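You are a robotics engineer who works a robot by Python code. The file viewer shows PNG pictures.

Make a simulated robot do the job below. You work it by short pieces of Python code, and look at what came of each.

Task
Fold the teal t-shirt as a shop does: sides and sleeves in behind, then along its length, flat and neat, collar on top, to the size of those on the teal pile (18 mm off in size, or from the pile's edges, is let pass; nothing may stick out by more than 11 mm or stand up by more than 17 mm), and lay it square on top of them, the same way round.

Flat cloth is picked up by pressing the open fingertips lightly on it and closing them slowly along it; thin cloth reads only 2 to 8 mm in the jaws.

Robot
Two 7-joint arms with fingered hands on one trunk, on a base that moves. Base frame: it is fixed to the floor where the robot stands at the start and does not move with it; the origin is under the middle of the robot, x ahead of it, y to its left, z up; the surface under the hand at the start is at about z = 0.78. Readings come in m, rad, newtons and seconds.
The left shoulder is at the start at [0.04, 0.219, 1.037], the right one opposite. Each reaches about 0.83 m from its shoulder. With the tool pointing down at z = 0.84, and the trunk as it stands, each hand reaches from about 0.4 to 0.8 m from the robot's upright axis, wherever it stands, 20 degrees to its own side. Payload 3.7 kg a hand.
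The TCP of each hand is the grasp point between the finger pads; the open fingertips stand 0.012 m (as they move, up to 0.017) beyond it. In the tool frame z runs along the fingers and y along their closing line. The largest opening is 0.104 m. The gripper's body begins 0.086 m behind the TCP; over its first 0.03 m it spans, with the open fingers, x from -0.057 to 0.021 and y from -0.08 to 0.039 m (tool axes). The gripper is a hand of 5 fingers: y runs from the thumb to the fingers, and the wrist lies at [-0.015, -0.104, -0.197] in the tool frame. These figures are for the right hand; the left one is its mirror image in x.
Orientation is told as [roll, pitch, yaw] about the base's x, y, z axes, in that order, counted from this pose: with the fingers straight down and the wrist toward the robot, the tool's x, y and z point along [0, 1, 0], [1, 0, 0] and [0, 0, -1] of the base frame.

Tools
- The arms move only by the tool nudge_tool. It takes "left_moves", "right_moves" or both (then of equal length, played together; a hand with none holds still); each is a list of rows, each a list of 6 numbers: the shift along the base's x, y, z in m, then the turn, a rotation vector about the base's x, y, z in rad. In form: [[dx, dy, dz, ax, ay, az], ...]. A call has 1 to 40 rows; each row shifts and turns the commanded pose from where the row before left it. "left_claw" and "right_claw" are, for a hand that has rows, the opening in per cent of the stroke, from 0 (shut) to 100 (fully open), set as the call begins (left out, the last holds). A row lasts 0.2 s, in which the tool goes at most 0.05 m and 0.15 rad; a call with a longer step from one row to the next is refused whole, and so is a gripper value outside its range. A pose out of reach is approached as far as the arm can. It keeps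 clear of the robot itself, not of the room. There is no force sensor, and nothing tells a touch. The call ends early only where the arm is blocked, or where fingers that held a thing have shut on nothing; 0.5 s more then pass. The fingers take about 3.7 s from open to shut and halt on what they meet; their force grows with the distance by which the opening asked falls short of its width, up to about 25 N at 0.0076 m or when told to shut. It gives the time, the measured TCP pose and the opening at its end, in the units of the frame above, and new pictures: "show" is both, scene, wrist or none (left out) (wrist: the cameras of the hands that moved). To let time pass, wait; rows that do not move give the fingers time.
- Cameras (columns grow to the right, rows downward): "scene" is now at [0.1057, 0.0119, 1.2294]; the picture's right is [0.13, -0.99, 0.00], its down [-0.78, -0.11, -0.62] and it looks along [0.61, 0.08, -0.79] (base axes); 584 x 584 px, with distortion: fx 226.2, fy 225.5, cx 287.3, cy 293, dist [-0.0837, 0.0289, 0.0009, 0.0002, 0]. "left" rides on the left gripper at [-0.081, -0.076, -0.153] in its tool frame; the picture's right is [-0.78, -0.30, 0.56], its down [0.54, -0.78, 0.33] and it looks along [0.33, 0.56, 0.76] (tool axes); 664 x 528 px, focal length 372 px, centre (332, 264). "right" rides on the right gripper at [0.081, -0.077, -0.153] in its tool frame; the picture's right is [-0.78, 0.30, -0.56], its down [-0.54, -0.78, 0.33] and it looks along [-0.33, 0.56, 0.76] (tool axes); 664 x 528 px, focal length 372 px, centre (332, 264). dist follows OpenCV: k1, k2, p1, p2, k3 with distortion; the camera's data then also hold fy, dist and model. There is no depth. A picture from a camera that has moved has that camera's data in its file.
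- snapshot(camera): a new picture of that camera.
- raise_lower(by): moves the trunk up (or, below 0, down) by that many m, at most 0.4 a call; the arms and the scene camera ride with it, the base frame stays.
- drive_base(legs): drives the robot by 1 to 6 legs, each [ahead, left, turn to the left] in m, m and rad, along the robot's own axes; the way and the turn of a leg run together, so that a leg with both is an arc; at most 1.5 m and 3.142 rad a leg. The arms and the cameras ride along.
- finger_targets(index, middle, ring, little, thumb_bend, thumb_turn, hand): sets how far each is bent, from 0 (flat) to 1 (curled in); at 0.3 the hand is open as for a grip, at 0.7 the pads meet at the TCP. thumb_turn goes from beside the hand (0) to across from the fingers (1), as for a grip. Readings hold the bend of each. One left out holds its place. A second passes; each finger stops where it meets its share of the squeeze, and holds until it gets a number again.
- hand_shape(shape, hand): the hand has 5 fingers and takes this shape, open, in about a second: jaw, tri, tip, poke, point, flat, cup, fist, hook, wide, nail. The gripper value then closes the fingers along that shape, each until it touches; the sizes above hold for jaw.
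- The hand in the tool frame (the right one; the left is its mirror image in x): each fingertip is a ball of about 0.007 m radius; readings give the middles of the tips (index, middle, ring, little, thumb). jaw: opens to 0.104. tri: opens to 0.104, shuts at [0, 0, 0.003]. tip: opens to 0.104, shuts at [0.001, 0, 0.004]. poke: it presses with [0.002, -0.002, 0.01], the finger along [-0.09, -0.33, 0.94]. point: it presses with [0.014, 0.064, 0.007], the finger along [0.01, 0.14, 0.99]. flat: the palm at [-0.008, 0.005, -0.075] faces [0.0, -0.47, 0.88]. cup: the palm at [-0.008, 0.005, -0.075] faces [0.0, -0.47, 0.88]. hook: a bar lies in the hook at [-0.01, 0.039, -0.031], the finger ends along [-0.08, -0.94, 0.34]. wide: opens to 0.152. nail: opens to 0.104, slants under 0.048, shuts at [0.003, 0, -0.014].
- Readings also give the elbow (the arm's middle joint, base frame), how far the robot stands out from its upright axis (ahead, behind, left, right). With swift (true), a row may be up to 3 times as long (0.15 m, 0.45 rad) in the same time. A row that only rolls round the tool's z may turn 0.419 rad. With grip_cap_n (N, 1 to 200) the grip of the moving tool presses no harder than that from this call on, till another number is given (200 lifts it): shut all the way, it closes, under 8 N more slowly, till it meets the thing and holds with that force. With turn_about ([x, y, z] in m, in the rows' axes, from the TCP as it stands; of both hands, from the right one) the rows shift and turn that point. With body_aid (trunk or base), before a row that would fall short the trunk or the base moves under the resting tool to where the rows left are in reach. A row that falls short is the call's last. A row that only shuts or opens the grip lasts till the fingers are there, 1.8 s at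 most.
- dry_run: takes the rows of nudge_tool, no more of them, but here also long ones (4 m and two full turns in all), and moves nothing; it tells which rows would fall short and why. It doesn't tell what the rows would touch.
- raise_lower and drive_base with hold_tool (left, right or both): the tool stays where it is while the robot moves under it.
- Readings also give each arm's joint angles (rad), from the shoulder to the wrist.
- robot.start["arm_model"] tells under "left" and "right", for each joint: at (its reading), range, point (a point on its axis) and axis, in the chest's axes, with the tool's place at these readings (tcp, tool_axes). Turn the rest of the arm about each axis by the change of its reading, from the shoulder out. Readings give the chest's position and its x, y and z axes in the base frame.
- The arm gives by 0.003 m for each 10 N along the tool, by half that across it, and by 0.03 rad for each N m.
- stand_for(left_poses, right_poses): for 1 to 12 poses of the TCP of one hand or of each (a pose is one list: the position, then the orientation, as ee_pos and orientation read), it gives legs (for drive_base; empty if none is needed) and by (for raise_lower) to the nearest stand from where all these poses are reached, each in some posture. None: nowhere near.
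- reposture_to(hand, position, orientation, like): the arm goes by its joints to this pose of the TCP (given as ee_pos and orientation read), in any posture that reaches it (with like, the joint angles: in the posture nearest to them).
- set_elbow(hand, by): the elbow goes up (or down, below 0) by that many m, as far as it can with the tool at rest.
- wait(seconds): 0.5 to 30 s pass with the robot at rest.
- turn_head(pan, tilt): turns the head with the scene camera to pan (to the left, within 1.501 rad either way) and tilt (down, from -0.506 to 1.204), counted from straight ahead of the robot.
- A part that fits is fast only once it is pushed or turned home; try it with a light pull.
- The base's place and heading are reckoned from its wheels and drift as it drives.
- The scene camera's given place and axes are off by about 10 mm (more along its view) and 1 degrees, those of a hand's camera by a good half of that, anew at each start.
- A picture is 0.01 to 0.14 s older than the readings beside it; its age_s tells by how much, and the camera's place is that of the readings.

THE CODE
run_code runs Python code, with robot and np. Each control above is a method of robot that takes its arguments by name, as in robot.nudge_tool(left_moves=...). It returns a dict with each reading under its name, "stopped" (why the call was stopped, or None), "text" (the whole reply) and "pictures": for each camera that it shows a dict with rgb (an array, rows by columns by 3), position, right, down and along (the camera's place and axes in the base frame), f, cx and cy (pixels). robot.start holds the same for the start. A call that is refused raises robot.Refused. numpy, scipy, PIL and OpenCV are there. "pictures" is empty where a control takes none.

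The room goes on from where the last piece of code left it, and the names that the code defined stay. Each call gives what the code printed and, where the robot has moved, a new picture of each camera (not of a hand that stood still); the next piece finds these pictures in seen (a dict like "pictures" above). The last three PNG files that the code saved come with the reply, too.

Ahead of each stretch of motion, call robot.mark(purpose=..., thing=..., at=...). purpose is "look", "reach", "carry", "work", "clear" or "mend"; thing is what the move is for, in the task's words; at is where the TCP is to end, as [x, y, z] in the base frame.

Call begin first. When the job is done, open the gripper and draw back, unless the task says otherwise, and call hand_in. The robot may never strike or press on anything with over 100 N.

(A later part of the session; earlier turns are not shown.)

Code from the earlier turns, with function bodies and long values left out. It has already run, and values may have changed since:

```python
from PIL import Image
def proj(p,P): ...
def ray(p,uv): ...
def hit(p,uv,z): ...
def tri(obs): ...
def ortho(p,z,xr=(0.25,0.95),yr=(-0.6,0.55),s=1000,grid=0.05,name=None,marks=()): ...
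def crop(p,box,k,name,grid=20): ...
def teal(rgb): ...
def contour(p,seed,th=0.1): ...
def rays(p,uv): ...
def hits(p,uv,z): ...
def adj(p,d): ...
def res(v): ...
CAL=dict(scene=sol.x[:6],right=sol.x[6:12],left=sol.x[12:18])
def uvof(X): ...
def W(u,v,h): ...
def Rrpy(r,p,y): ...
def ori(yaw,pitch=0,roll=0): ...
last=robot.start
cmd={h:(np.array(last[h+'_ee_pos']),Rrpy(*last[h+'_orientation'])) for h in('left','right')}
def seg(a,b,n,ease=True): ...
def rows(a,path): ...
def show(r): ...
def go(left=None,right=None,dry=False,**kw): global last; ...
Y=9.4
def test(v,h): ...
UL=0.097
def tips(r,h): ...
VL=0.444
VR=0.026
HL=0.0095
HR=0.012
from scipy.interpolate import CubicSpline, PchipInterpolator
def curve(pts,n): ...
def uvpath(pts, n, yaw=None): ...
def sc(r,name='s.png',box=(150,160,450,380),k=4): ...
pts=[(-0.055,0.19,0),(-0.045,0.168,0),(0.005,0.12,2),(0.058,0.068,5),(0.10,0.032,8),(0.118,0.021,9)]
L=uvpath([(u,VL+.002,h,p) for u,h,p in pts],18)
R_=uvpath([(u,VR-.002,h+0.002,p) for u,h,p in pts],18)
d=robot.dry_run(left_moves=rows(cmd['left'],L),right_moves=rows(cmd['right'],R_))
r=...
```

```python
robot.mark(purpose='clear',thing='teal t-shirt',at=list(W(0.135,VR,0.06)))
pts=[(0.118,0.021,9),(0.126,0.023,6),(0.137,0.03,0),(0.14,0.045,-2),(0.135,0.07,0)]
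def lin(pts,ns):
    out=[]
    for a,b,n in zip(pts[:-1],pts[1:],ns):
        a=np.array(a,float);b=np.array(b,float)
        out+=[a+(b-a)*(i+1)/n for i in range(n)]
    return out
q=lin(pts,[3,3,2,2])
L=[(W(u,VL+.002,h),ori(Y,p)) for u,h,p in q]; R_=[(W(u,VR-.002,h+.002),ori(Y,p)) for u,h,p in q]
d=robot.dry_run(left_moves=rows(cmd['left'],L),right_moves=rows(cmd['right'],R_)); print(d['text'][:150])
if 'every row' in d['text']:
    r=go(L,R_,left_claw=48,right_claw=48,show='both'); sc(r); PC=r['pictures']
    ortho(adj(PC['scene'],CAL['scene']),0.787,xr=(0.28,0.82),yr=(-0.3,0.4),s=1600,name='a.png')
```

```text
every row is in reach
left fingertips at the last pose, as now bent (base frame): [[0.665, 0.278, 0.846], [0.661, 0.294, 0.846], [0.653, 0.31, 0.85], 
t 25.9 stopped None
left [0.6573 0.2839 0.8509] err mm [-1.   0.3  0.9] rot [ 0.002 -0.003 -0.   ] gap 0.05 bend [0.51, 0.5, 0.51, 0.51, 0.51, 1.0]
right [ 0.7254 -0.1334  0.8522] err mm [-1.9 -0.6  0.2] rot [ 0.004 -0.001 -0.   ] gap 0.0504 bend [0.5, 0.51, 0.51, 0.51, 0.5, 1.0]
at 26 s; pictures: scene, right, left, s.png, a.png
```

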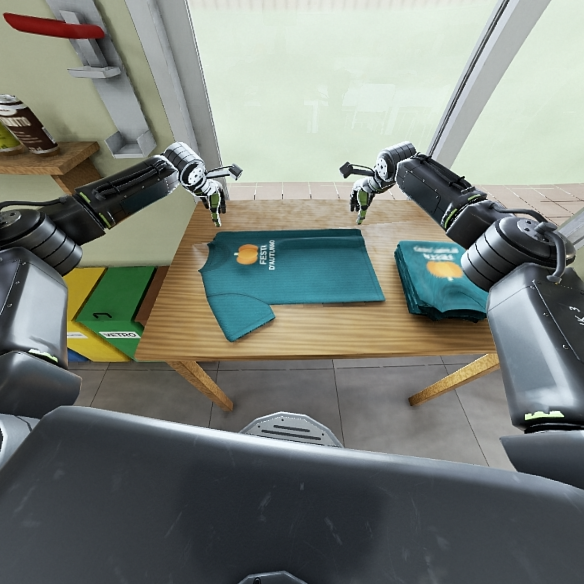

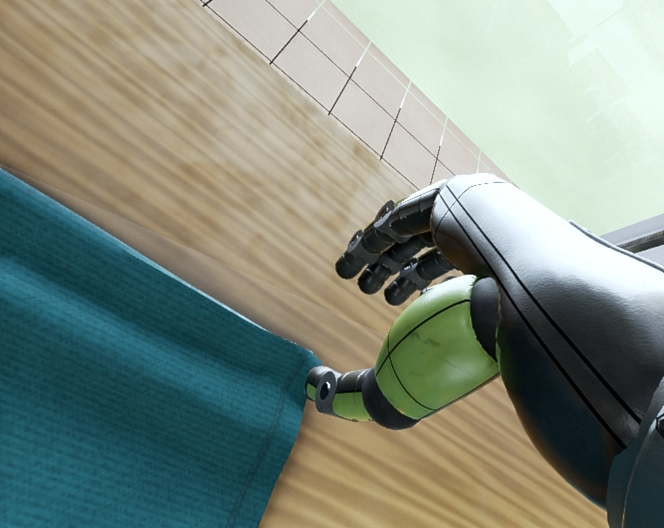

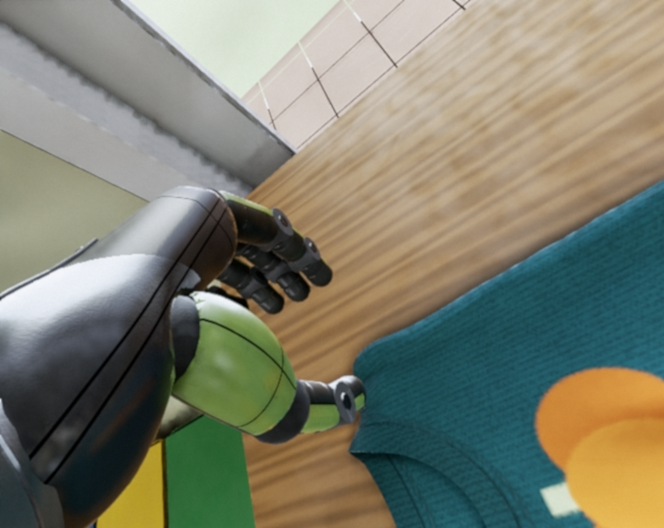

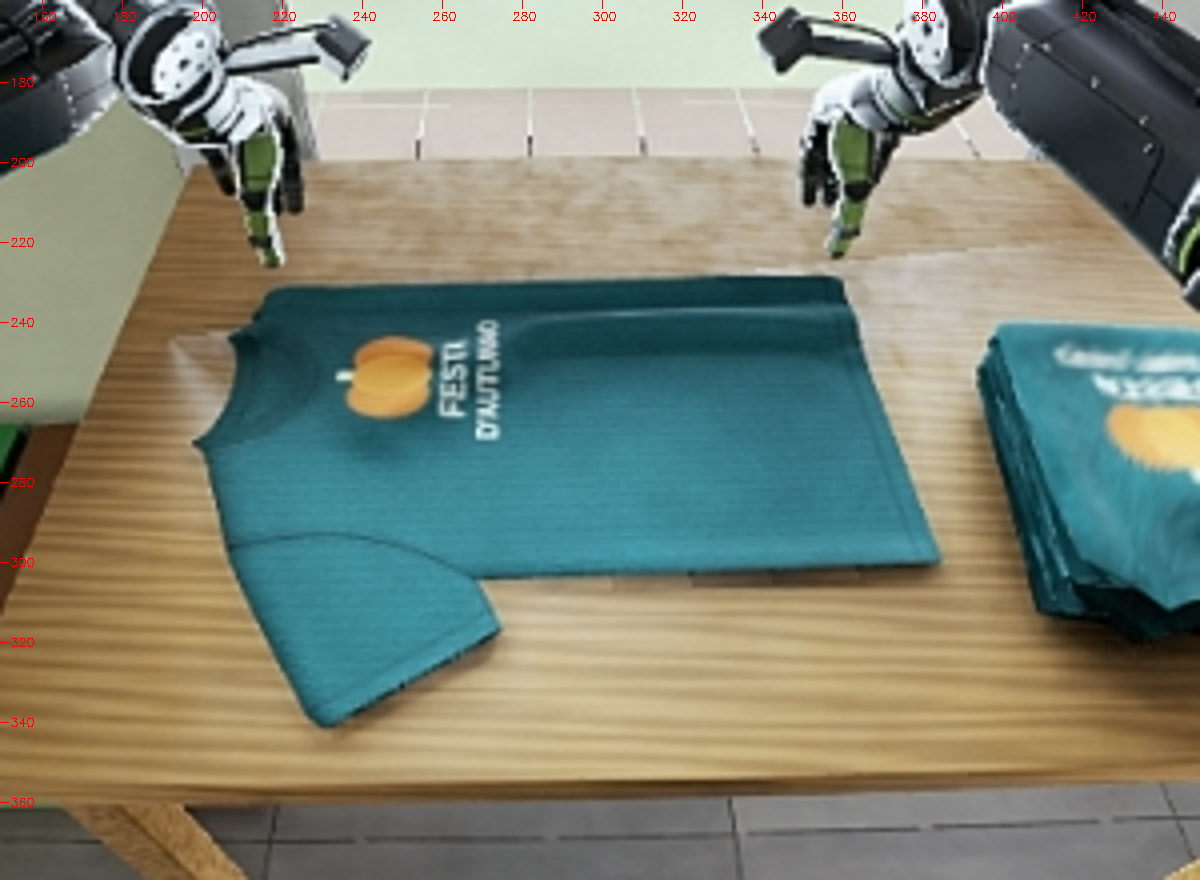

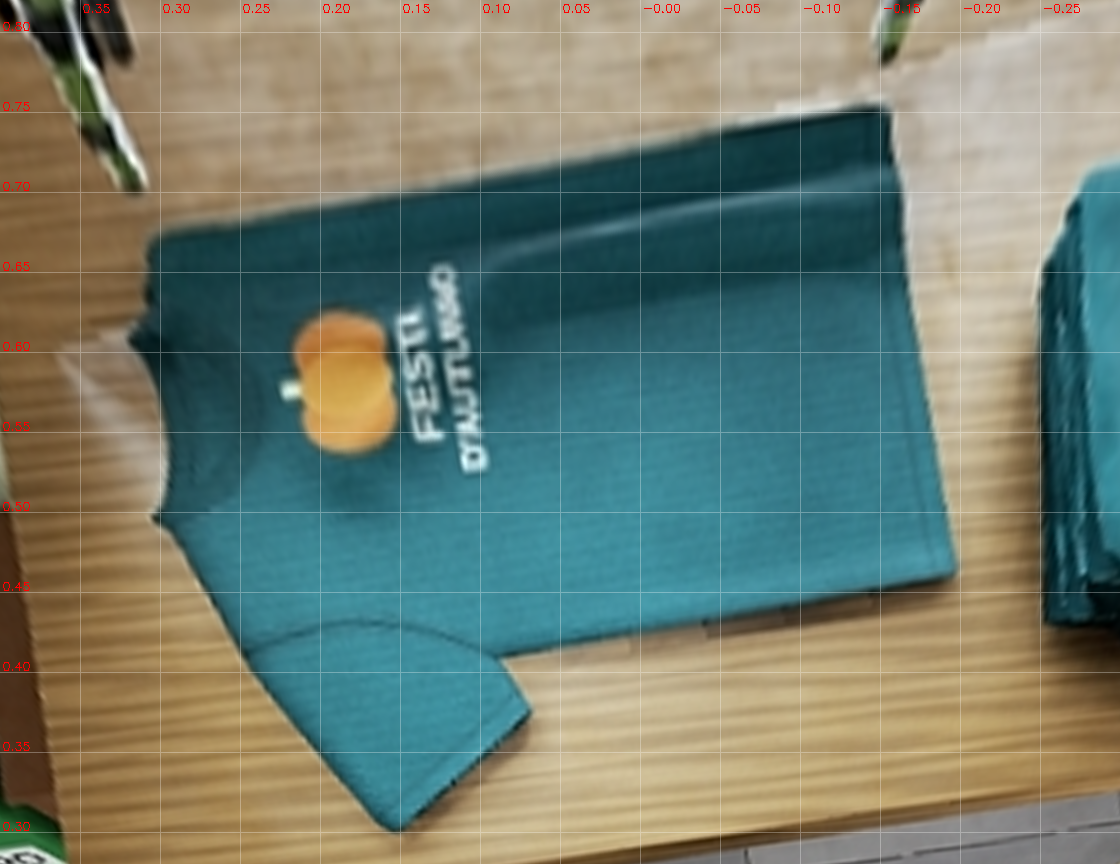

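```python
def edge_report(p,seed,zs,vs,side):
    c=contour(p,seed)
    for z in zs:
        q=uvof(hits(p,c,z)); out=[]
        for v in vs:
            m=abs(q[:,1]-v)<0.004
            out.append((round(float(q[m,0].max() if side>0 else q[m,0].min()),4)) if m.any() else None)
        print('  z',z,out)
vs=[0.03,0.08,0.15,0.25,0.33,0.4,0.44]
Sc=adj(PC['scene'],CAL['scene'])
print('scene near'); edge_report(Sc,(320,270),[0.783],vs,-1)
print('scene far'); edge_report(Sc,(320,270),[0.785,0.79,0.795,0.80,0.805],vs,1)
print('right far'); edge_report(PC['right'],(100,400),[0.785,0.79,0.795,0.80,0.805],vs,1)
print('left far'); edge_report(PC['left'],(600,300),[0.785,0.79,0.795,0.80,0.805],vs,1)
for nm,uv in[('neck far',(206.5,244)),('neck near',(197.3,269.8)),('stem',(235,253.5)),('hem near',(384.5,300))]:
    print(nm,uvof(hit(Sc,uv,0.788)).round(4))
print('left cam neck',uvof(hit(PC['left'],(349,451),0.79)),'stem',uvof(hit(PC['left'],(555,500),0.793)))
print(tri([(Sc,(206.5,244)),(PC['left'],(349,451))]),tri([(Sc,(235,253.5)),(PC['left'],(555,500))]))
crop(PC['right'],(130,230,380,528),4,'a.png')
```

```text
scene near
  z 0.783 [-0.1367, -0.1369, -0.1388, -0.1398, -0.2132, -0.213, -0.1448]
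scene far
  z 0.785 [0.1617, 0.1632, 0.1582, 0.1558, 0.1539, 0.1535, 0.1551]
  z 0.79 [0.1548, 0.1563, 0.1513, 0.149, 0.1471, 0.1468, 0.1483]
  z 0.795 [0.1479, 0.1493, 0.1445, 0.1421, 0.1403, 0.1399, 0.1414]
  z 0.8 [0.141, 0.1424, 0.1376, 0.1353, 0.1335, 0.1331, 0.1346]
  z 0.805 [0.1341, 0.1355, 0.1307, 0.1284, 0.1267, 0.1263, 0.1268]
right far
  z 0.785 [0.1454, 0.1455, 0.1488, None, None, None, None]
  z 0.79 [0.1435, 0.1435, 0.1468, None, None, None, None]
  z 0.795 [0.1416, 0.1415, 0.1447, None, None, None, None]
  z 0.8 [0.1397, 0.1395, 0.1427, None, None, None, None]
  z 0.805 [0.1379, 0.1375, 0.1406, None, None, None, None]
left far
  z 0.785 [None, None, None, None, 0.1443, 0.1436, 0.1453]
  z 0.79 [None, None, None, None, 0.1423, 0.1416, 0.1434]
  z 0.795 [None, None, None, None, 0.1402, 0.1396, 0.1416]
  z 0.8 [None, None, None, None, 0.1382, 0.1376, 0.1399]
  z 0.805 [None, None, None, None, 0.1362, 0.1356, 0.1379]
neck far [0.0892 0.4902]
neck near [-0.0212  0.4945]
stem [0.0423 0.3967]
hem near [-0.1384  0.0051]
left cam neck [0.091612   0.49258379] stem [0.03909956 0.39883626]
(array([0.60818548, 0.32249767, 0.78677529]), [0.0016418032545282308, 0.0016418032545282896]) (array([0.57168095, 0.22005986, 0.79095445]), [0.0016493560940230446, 0.0016493560940229707])
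at 26 s; pictures: a.png
```

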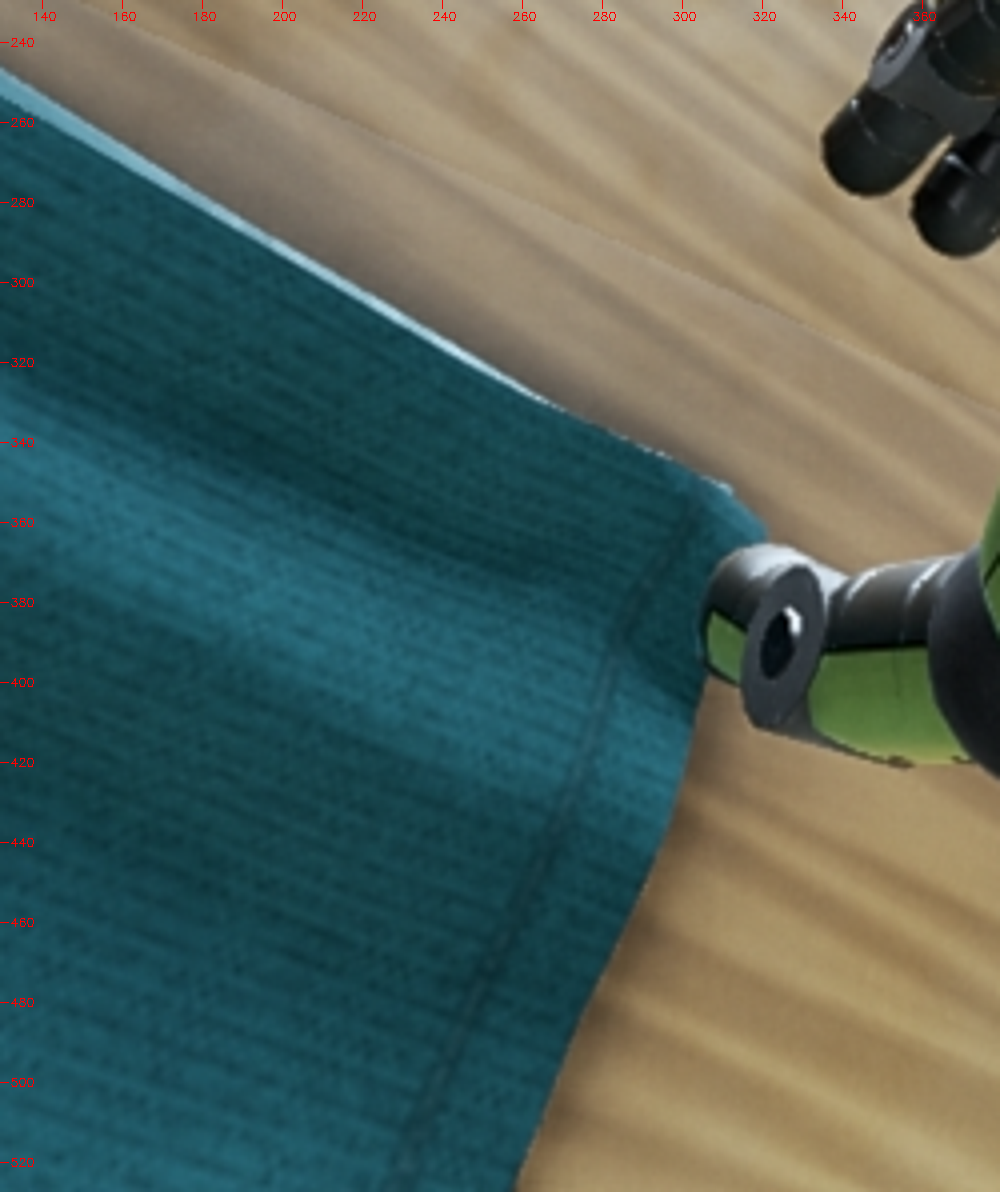

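```python
U2=-0.055; VL2=0.447; VR2=0.031
robot.mark(purpose='reach',thing='teal t-shirt',at=list(W(U2,VR2,0.012)))
r=go(uvpath([(0.135,VL+.002,0.07,0),(0.02,VL2,0.06,0),(U2,VL2,0.026,0)],8),uvpath([(0.135,VR-.002,0.072,0),(0.02,VR2,0.06,0),(U2,VR2,0.026,0)],8),show='both')
PD=r['pictures']
ortho(PD['left'],0.785,xr=(0.3,0.7),yr=(0.05,0.45),s=2000,name='a.png',marks=tips(last,'left'))
ortho(PD['right'],0.787,xr=(0.4,0.8),yr=(-0.3,0.1),s=2000,name='b.png',marks=tips(last,'right'));
```

```text
t 27.9 stopped None
left [0.4692 0.2535 0.8071] err mm [-1.5 -0.   1.1] rot [ 0.006 -0.004  0.002] gap 0.05 bend [0.51, 0.5, 0.51, 0.51, 0.51, 1.0]
right [ 0.5363 -0.1587  0.8065] err mm [-2.4 -1.8  0.5] rot [ 0.    -0.002 -0.002] gap 0.0504 bend [0.5, 0.51, 0.51, 0.51, 0.5, 1.0]
at 28 s; pictures: scene, right, left, a.png, b.png
```

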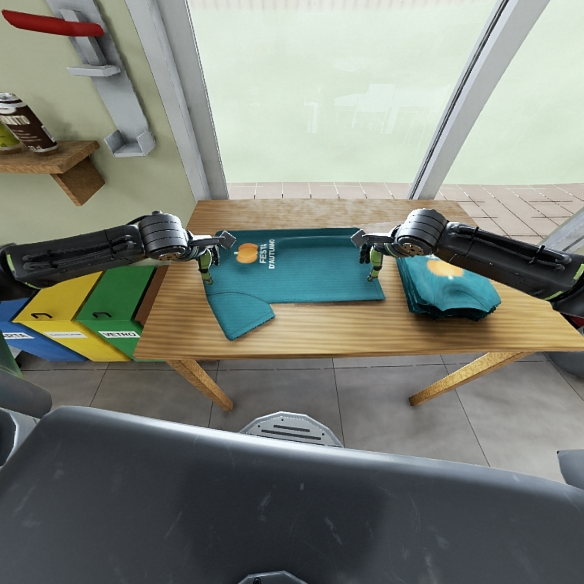

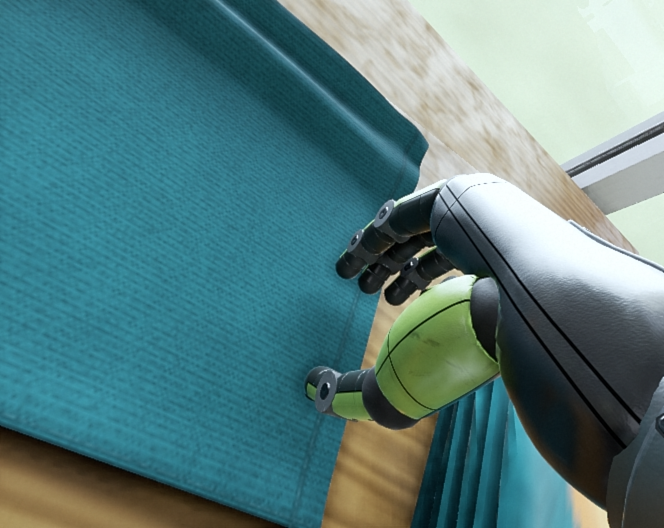

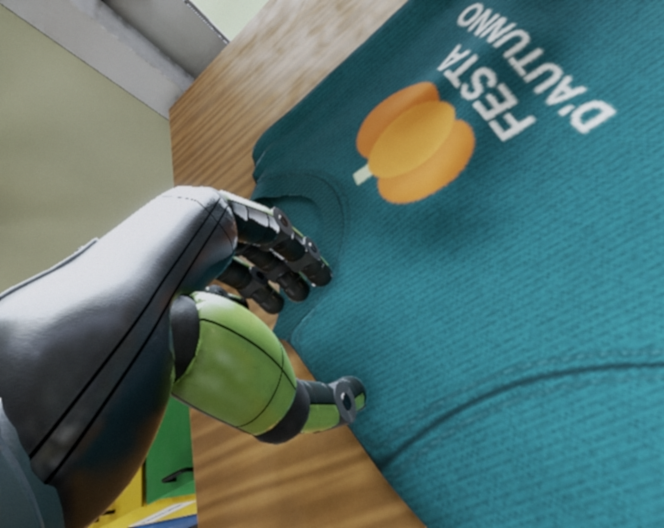

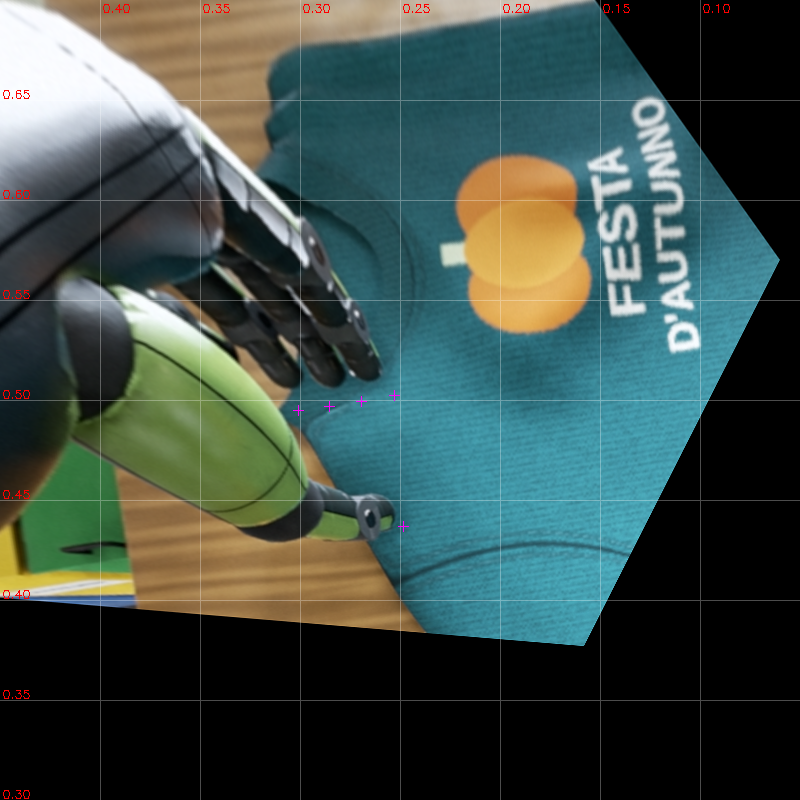

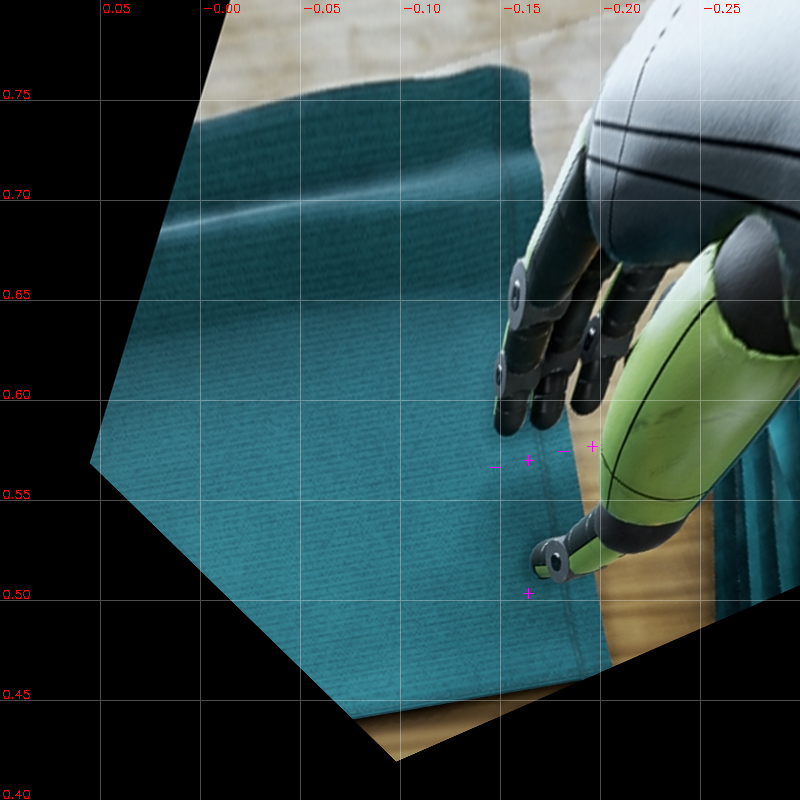

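```python
VL2=0.445; VR2=0.030
r=go(seg(cmd['left'],(W(U2,VL2,0.0105),ori(Y)),3),seg(cmd['right'],(W(U2+0.001,VR2,0.0125),ori(Y)),3))
```

```text
t 28.8 stopped None
left [0.4696 0.2516 0.7927] err mm [-1.5  0.1  2.2] rot [ 0.005 -0.002 -0.   ] gap 0.05 bend [0.51, 0.51, 0.51, 0.51, 0.51, 1.0]
right [ 0.5374 -0.1585  0.7951] err mm [-2.4 -0.8  2.6] rot [ 0.003 -0.004 -0.   ] gap 0.0504 bend [0.5, 0.51, 0.51, 0.51, 0.5, 1.0]
at 29 s; pictures: scene, right, left
```

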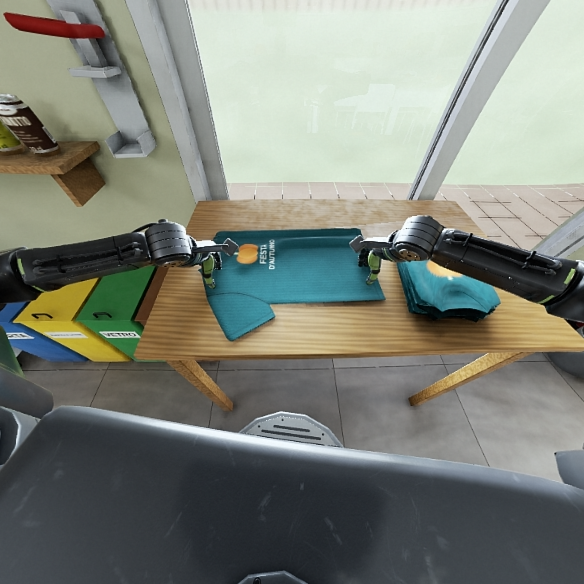

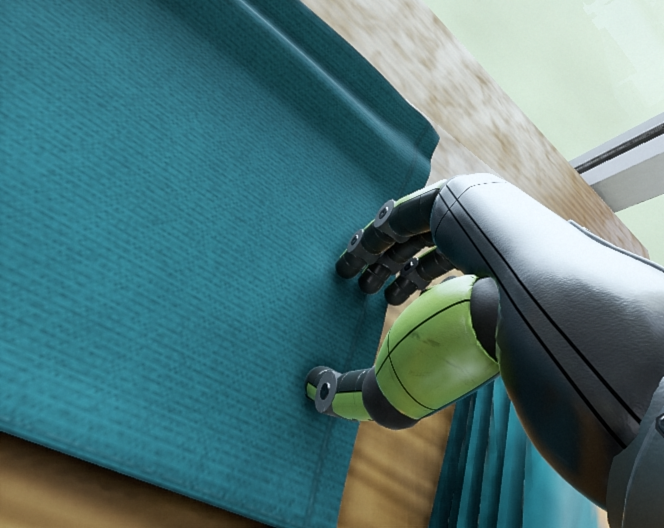

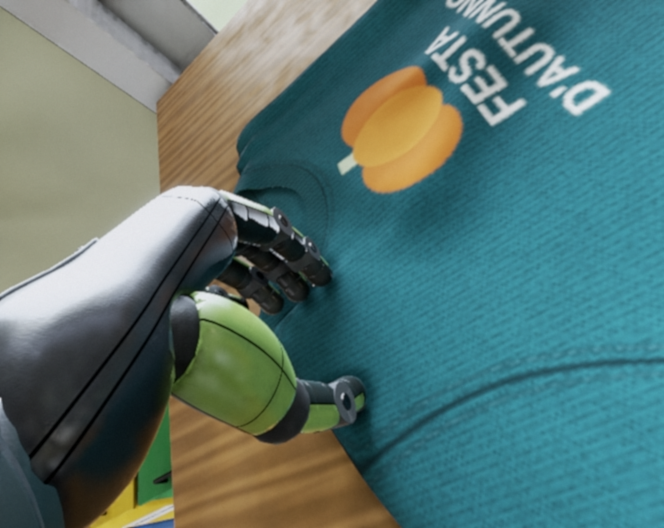

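```python
s=list(np.linspace(0,0.026,9)[1:])+[0.026]*3
r=go([(W(U2+d,VL2,0.0103),ori(Y)) for d in s],[(W(U2+0.001+d,VR2,0.0125),ori(Y)) for d in s],left_claw=0,right_claw=0,show='both')
print(r['left_fingertips'],r['right_fingertips']); sc(r)
```

```text
t 31.6 stopped None
left [0.495  0.2544 0.7931] err mm [-1.7 -1.4  2.8] rot [-0.002 -0.    -0.002] gap 0.0 bend [0.69, 0.7, 0.72, 0.72, 0.7, 1.0]
right [ 0.5623 -0.1542  0.7954] err mm [-3.2 -0.7  2.9] rot [ 0.002 -0.002 -0.002] gap 0.0 bend [0.7, 0.71, 0.72, 0.72, 0.69, 1.0]
[[-0.0054, 0.0051, 0.0049], [0.0109, 0.0043, 0.005], [0.0274, 0.0003, 0.0006], [0.0423, 0.0023, -0.0111], [0.0011, -0.0102, 0.0044]] [[0.0059, 0.0018, 0.004], [-0.0111, 0.0026, 0.0037], [-0.0271, 0.0, 0.0012], [-0.0427, 0.0023, -0.0118], [0.0001, -0.0108, 0.0041]]
at 32 s; pictures: scene, right, left, s.png
```

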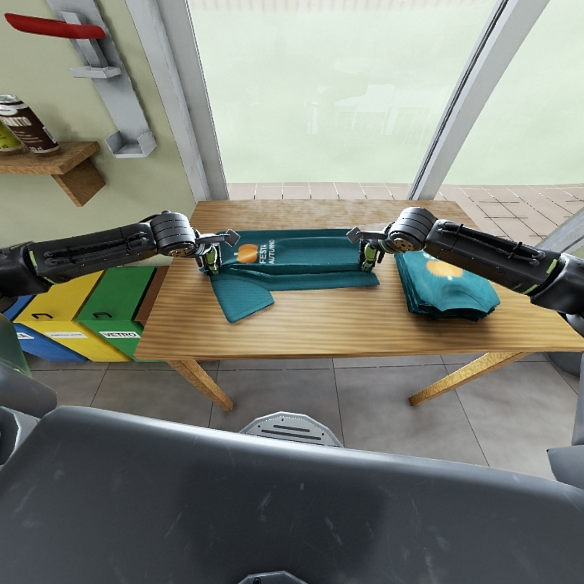

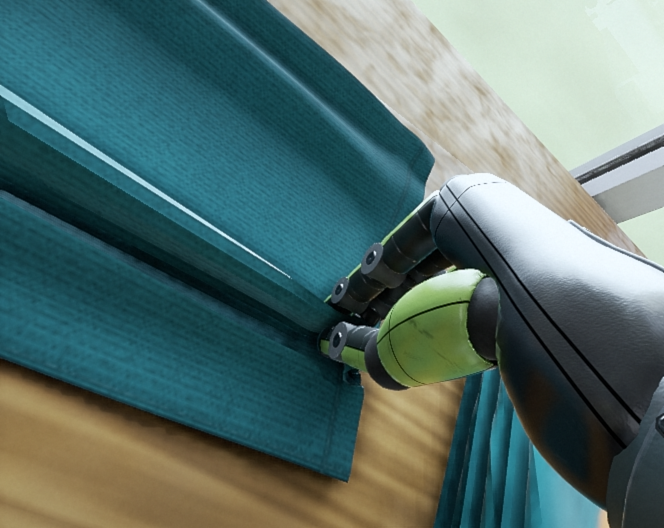

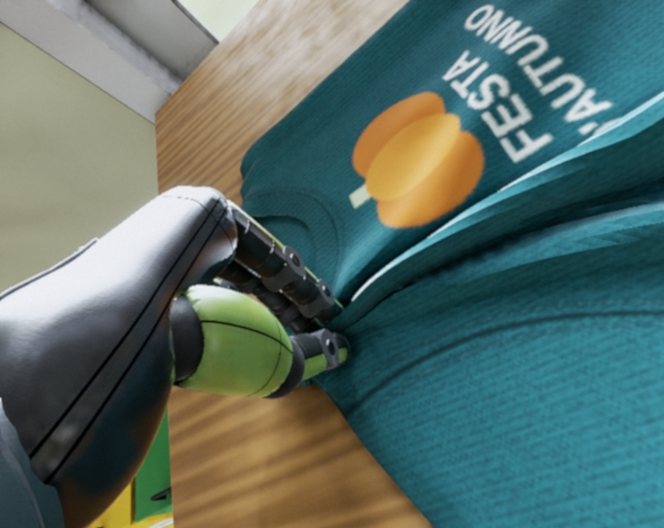

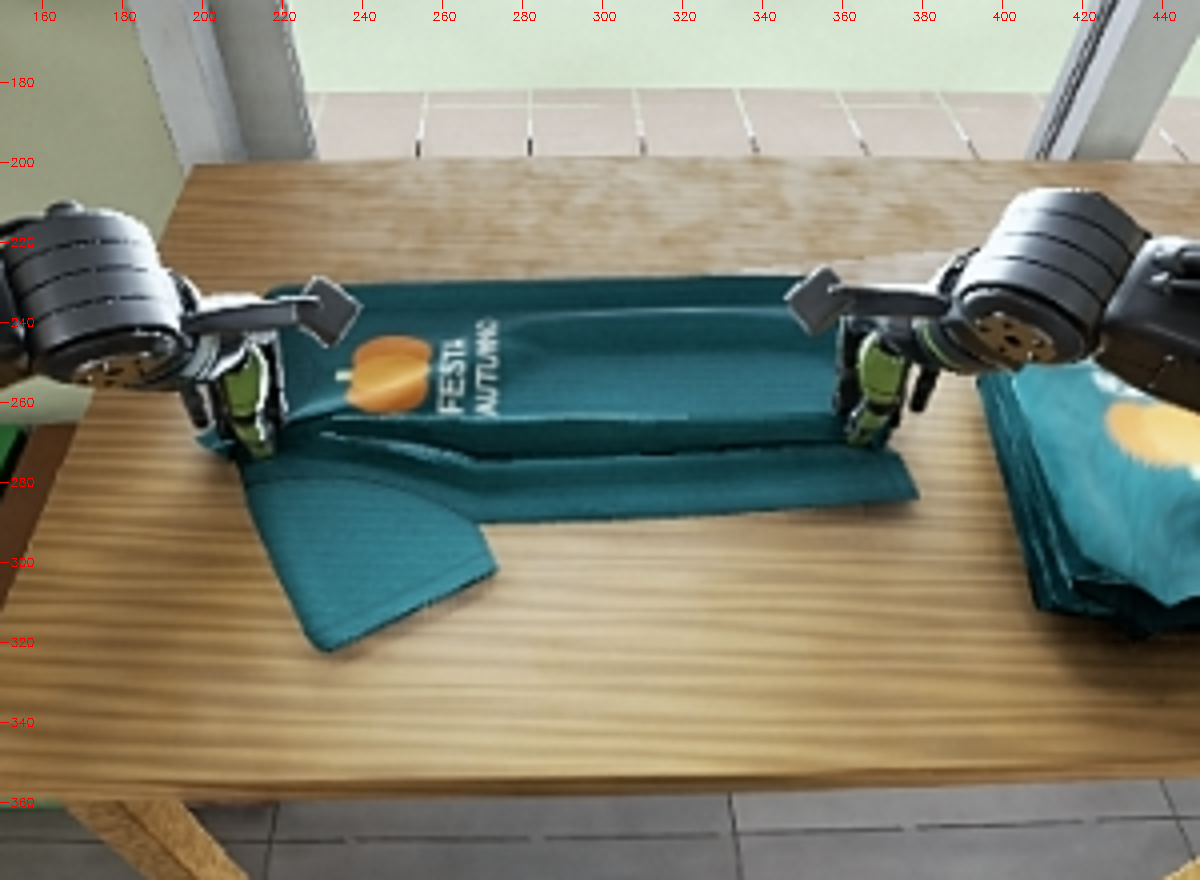

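```python
pts=[(-0.029,0.0105,0),(-0.018,0.042,0),(0.028,0.098,0),(0.085,0.148,0),(0.128,0.171,0)]
L=uvpath([(u,VL2+min(i,2)*0.001,h,p) for i,(u,h,p) in enumerate(pts)],15); R_=uvpath([(u+0.002,VR2-min(i,2)*0.001,h+0.002,p) for i,(u,h,p) in enumerate(pts)],15)
robot.mark(purpose='work',thing='teal t-shirt',at=list(W(-0.034,VR2,0.023)))
r=go(L,R_,show='both'); sc(r,box=(170,180,420,320),k=5); PE=r['pictures']
```

```text
t 35.2 stopped None
left [0.6499 0.2829 0.9514] err mm [-1.4 -0.5  0.4] rot [-0.005  0.001 -0.004] gap 0.0 bend [0.69, 0.7, 0.72, 0.72, 0.7, 1.0]
right [ 0.7204 -0.13    0.9536] err mm [-1.3 -0.4  0.6] rot [ 0.003 -0.001 -0.   ] gap 0.0 bend [0.7, 0.71, 0.72, 0.72, 0.69, 1.0]
at 35 s; pictures: scene, right, left, s.png
```

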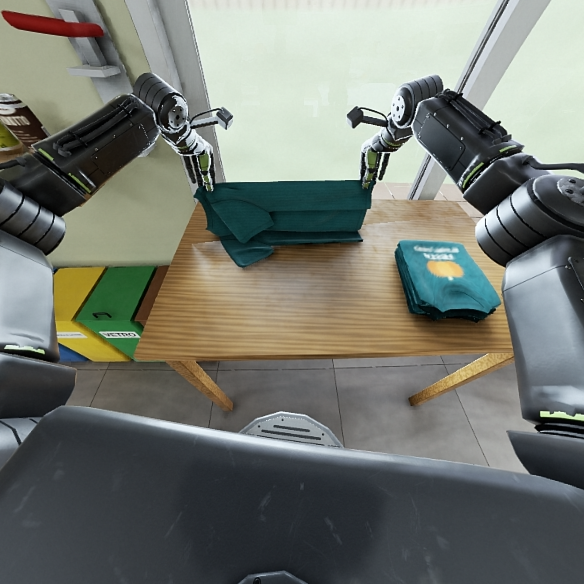

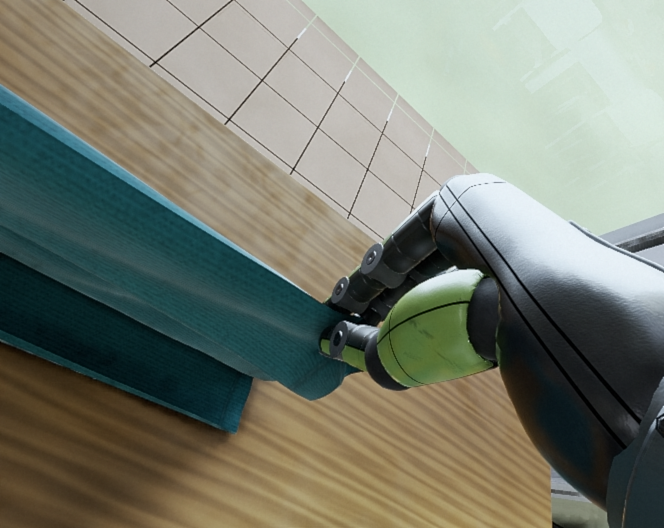

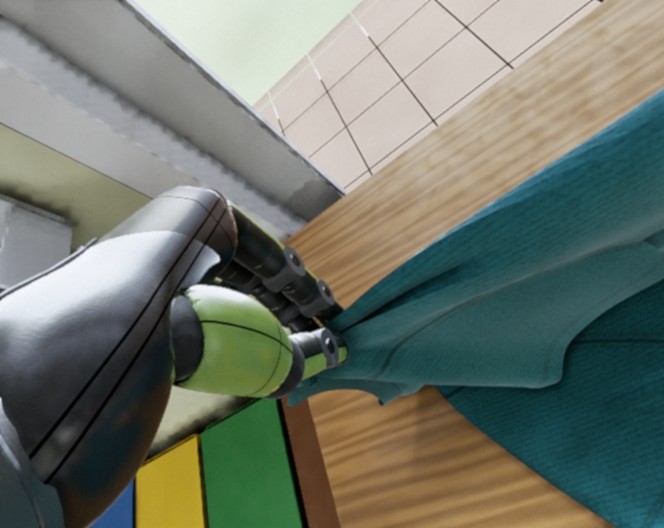

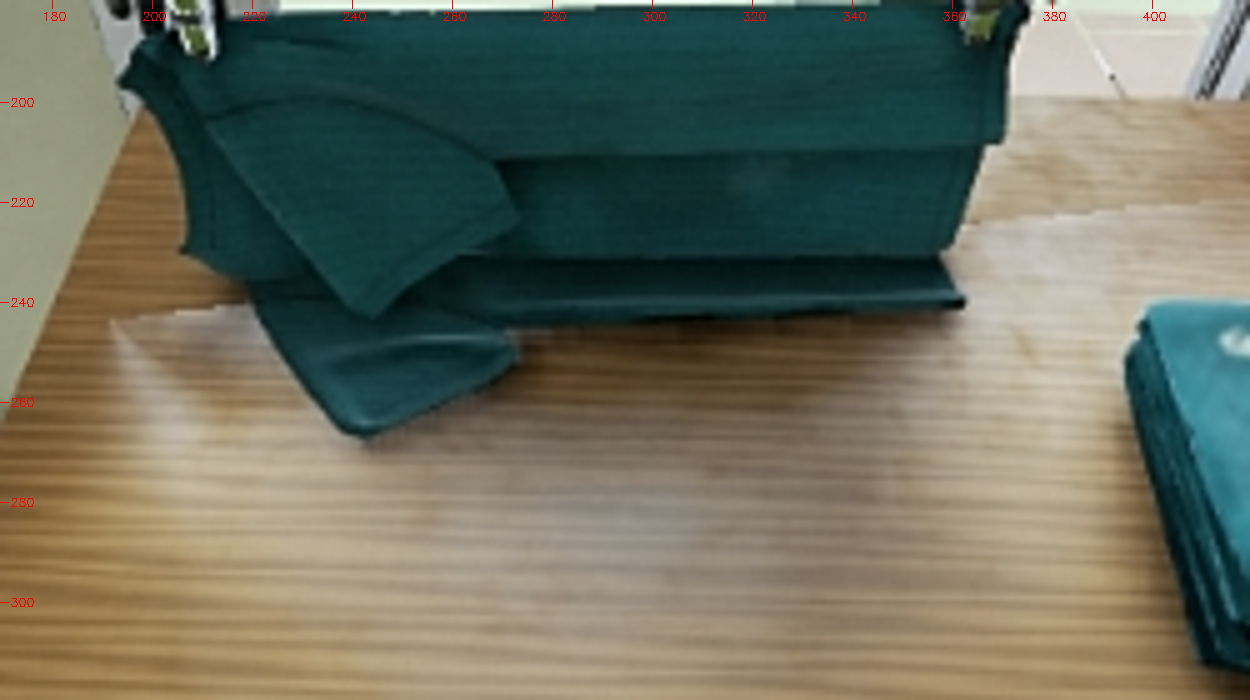

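```python
Se=adj(PE['scene'],CAL['scene'])
X,e=tri([(Se,(362,240.5)),(PE['right'],(235,432))]); print('far flap corner',uvof(X),X[2],e)
X,e=tri([(Se,(370,208)),(PE['right'],(312,400))]); print('near flap corner',uvof(X),X[2],e)
X,e=tri([(Se,(244,243)),(PE['left'],(560,384))]); print('near sleeve tip',uvof(X),X[2],e)
for nm,uv in[('far sleeve tip',(242,266.5)),('far sleeve inner',(273,250)),('armpit',(271,245)),('flap mid',(320,243.5)),('flap corner',(362,241)),('fold',(357,230.5)),('fold',(300,231)),('fold sh',(219,236))]:
    print(nm,uvof(hit(Se,uv,0.784)).round(4))
crop(PE['right'],(0,230,380,460),3,'a.png'); crop(PE['scene'],(190,185,385,275),7,'b.png',10)
im=np.array(Image.open('a.png')); Image.fromarray((255*(im/255.)**0.6).astype(np.uint8)).save('a.png')
im=np.array(Image.open('b.png')); Image.fromarray((255*(im/255.)**0.6).astype(np.uint8)).save('b.png')
```

```text
far flap corner [0.09203507 0.00284366] 0.7909900671802016 [0.004323484355984367, 0.004323484355984413]
near flap corner [0.11279036 0.00068874] 0.8931316543199355 [0.0046655767029735165, 0.004665576702973512]
near sleeve tip [0.08146052 0.37282766] 0.7942677917697226 [6.855511179736378e-05, 6.855511179748442e-05]
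far sleeve tip [-0.0086  0.3718]
far sleeve inner [0.0588 0.2853]
armpit [0.0821 0.2916]
flap mid [0.0862 0.1401]
flap corner [0.0974 0.0042]
fold [0.1523 0.0075]
fold [0.1508 0.1977]
fold sh [0.1321 0.459 ]
at 35 s; pictures: a.png, b.png
```

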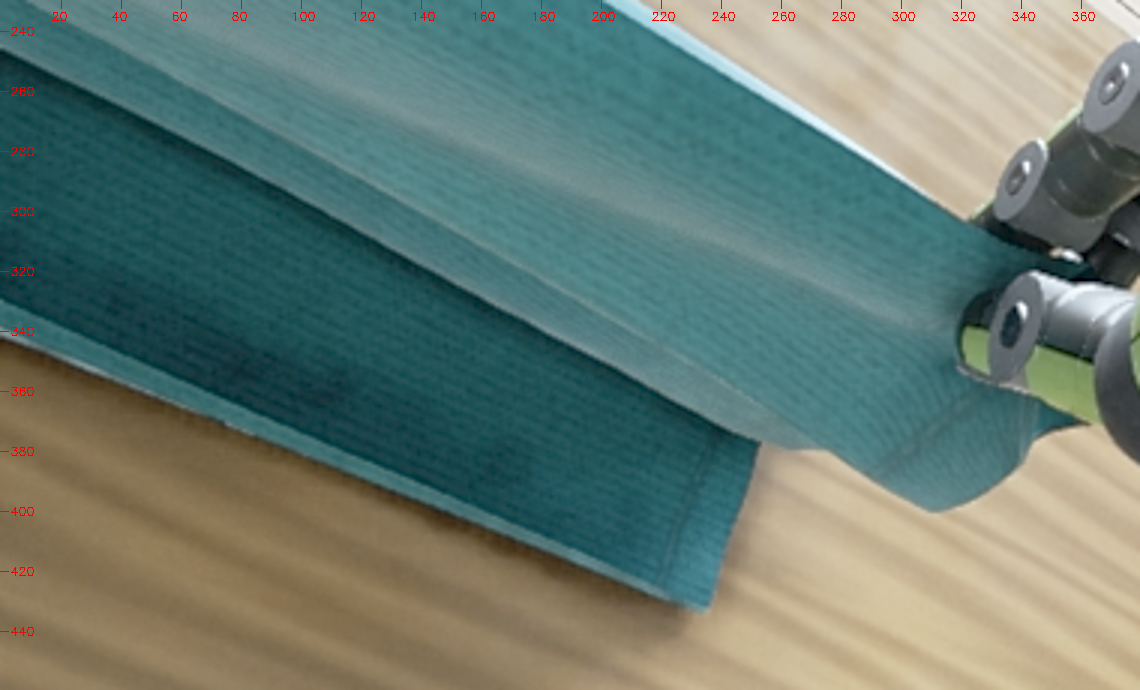

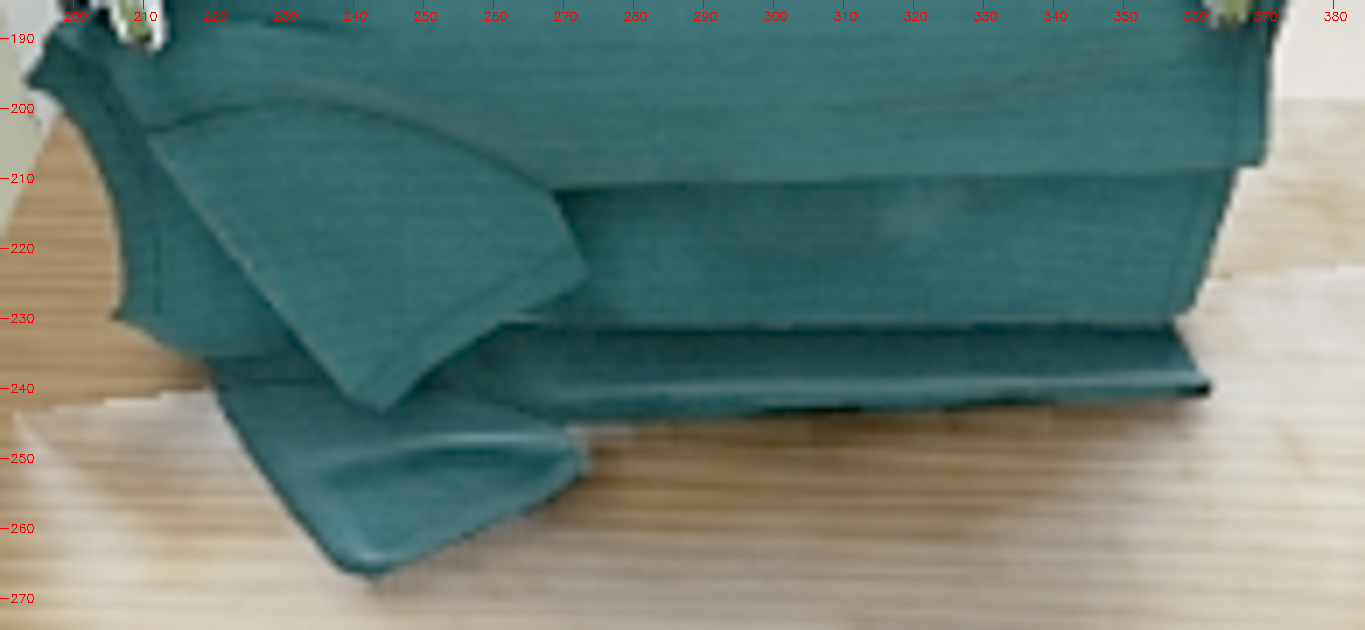

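```python
pts=[(0.128,0.171,0),(0.16,0.183,-10),(0.20,0.183,-20)]
VL3=VL2+0.002; VR3=VR2-0.002
L=uvpath([(u,VL3,h,p) for u,h,p in pts],7); R_=uvpath([(u+0.002,VR3,h+0.002,p) for u,h,p in pts],7)
d=robot.dry_run(left_moves=rows(cmd['left'],L),right_moves=rows(cmd['right'],R_)); print(d['text'][:150])
def bright(n,g=0.6):
    im=np.array(Image.open(n)); Image.fromarray((255*(im/255.)**g).astype(np.uint8)).save(n)
if 'every row' in d['text']:
    robot.mark(purpose='mend',thing='teal t-shirt',at=list(R_[-1][0]))
    r=go(L,R_,show='both'); PF=r['pictures']; crop(PF['scene'],(190,165,385,265),7,'b.png',10); bright('b.png')
```

```text
every row is in reach
left fingertips at the last pose, as now bent (base frame): [[0.729, 0.291, 0.961], [0.724, 0.308, 0.961], [0.717, 0.321, 0.963]
t 39.0 stopped None
left [0.7209 0.2951 0.9643] err mm [-1.4 -0.1  1.3] rot [-0.     0.003 -0.002] gap 0.0 bend [0.68, 0.7, 0.72, 0.72, 0.7, 1.0]
right [ 0.7915 -0.1184  0.9659] err mm [-1.2 -0.5  0.9] rot [-0.003 -0.     0.001] gap 0.0 bend [0.7, 0.71, 0.72, 0.72, 0.69, 1.0]
at 39 s; pictures: scene, right, left, b.png
```

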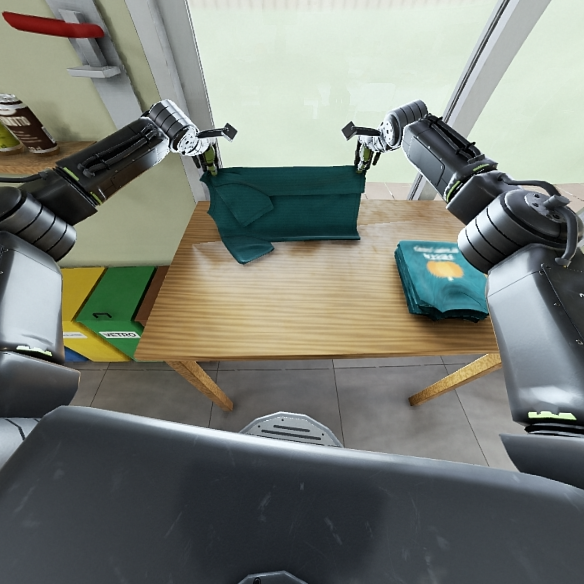

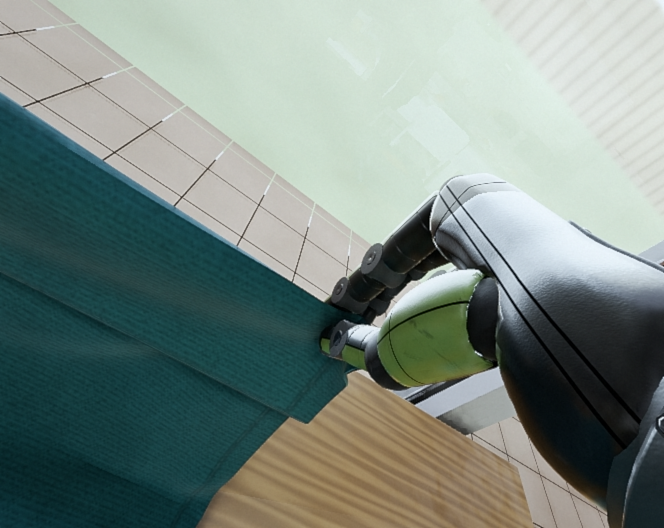

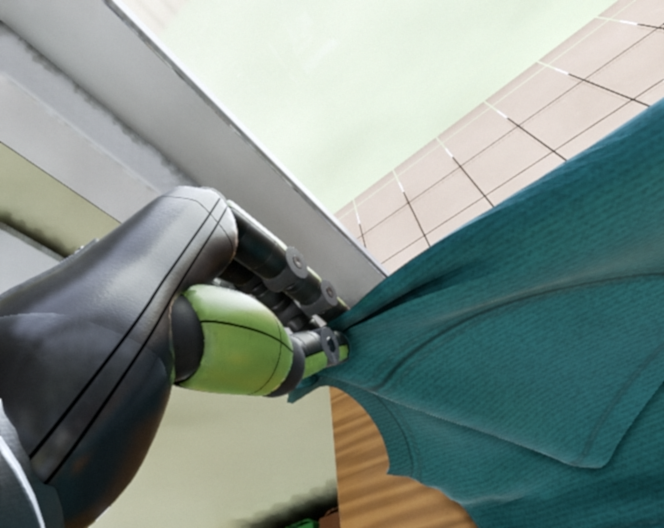

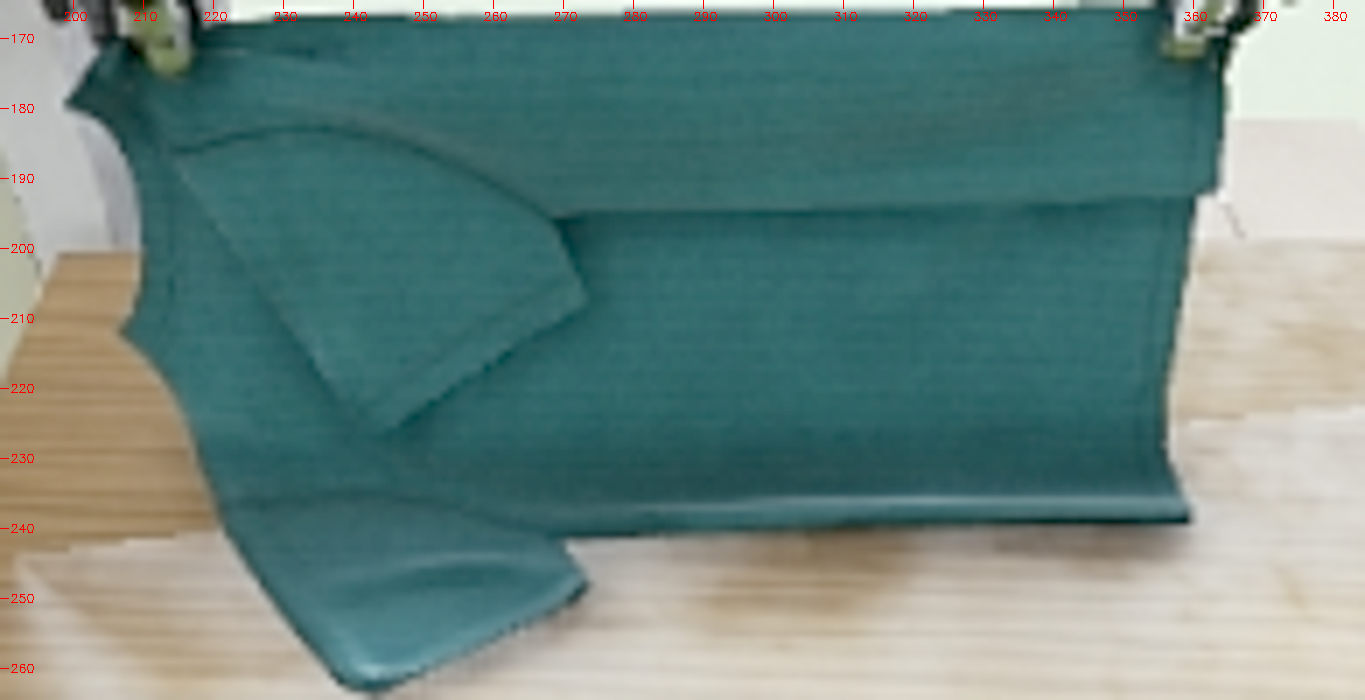

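```python
pts=[(0.20,0.183,-20),(0.15,0.235,-17),(0.065,0.292,-12)]
L=uvpath([(u,VL3,h,p) for u,h,p in pts],10); R_=uvpath([(u+0.002,VR3,h+0.002,p) for u,h,p in pts],10)
d=robot.dry_run(left_moves=rows(cmd['left'],L),right_moves=rows(cmd['right'],R_)); print(d['text'][:150])
if 'every row' in d['text']:
    robot.mark(purpose='mend',thing='teal t-shirt',at=list(R_[-1][0]))
    r=go(L,R_,show='both'); PG=r['pictures']; crop(PG['scene'],(170,135,410,285),5,'b.png',10); bright('b.png')
```

```text
every row is in reach
left fingertips at the last pose, as now bent (base frame): [[0.596, 0.267, 1.069], [0.592, 0.286, 1.069], [0.584, 0.299, 1.072]
t 42.1 stopped None
left [0.5885 0.273  1.0728] err mm [-0.6 -0.1  0.8] rot [-0.003 -0.004 -0.001] gap 0.0 bend [0.68, 0.7, 0.72, 0.72, 0.7, 1.0]
right [ 0.6578 -0.1406  1.0748] err mm [-1.7 -0.7  0.8] rot [ 0.    -0.002 -0.003] gap 0.0 bend [0.7, 0.71, 0.72, 0.72, 0.69, 1.0]
at 42 s; pictures: scene, right, left, b.png
```

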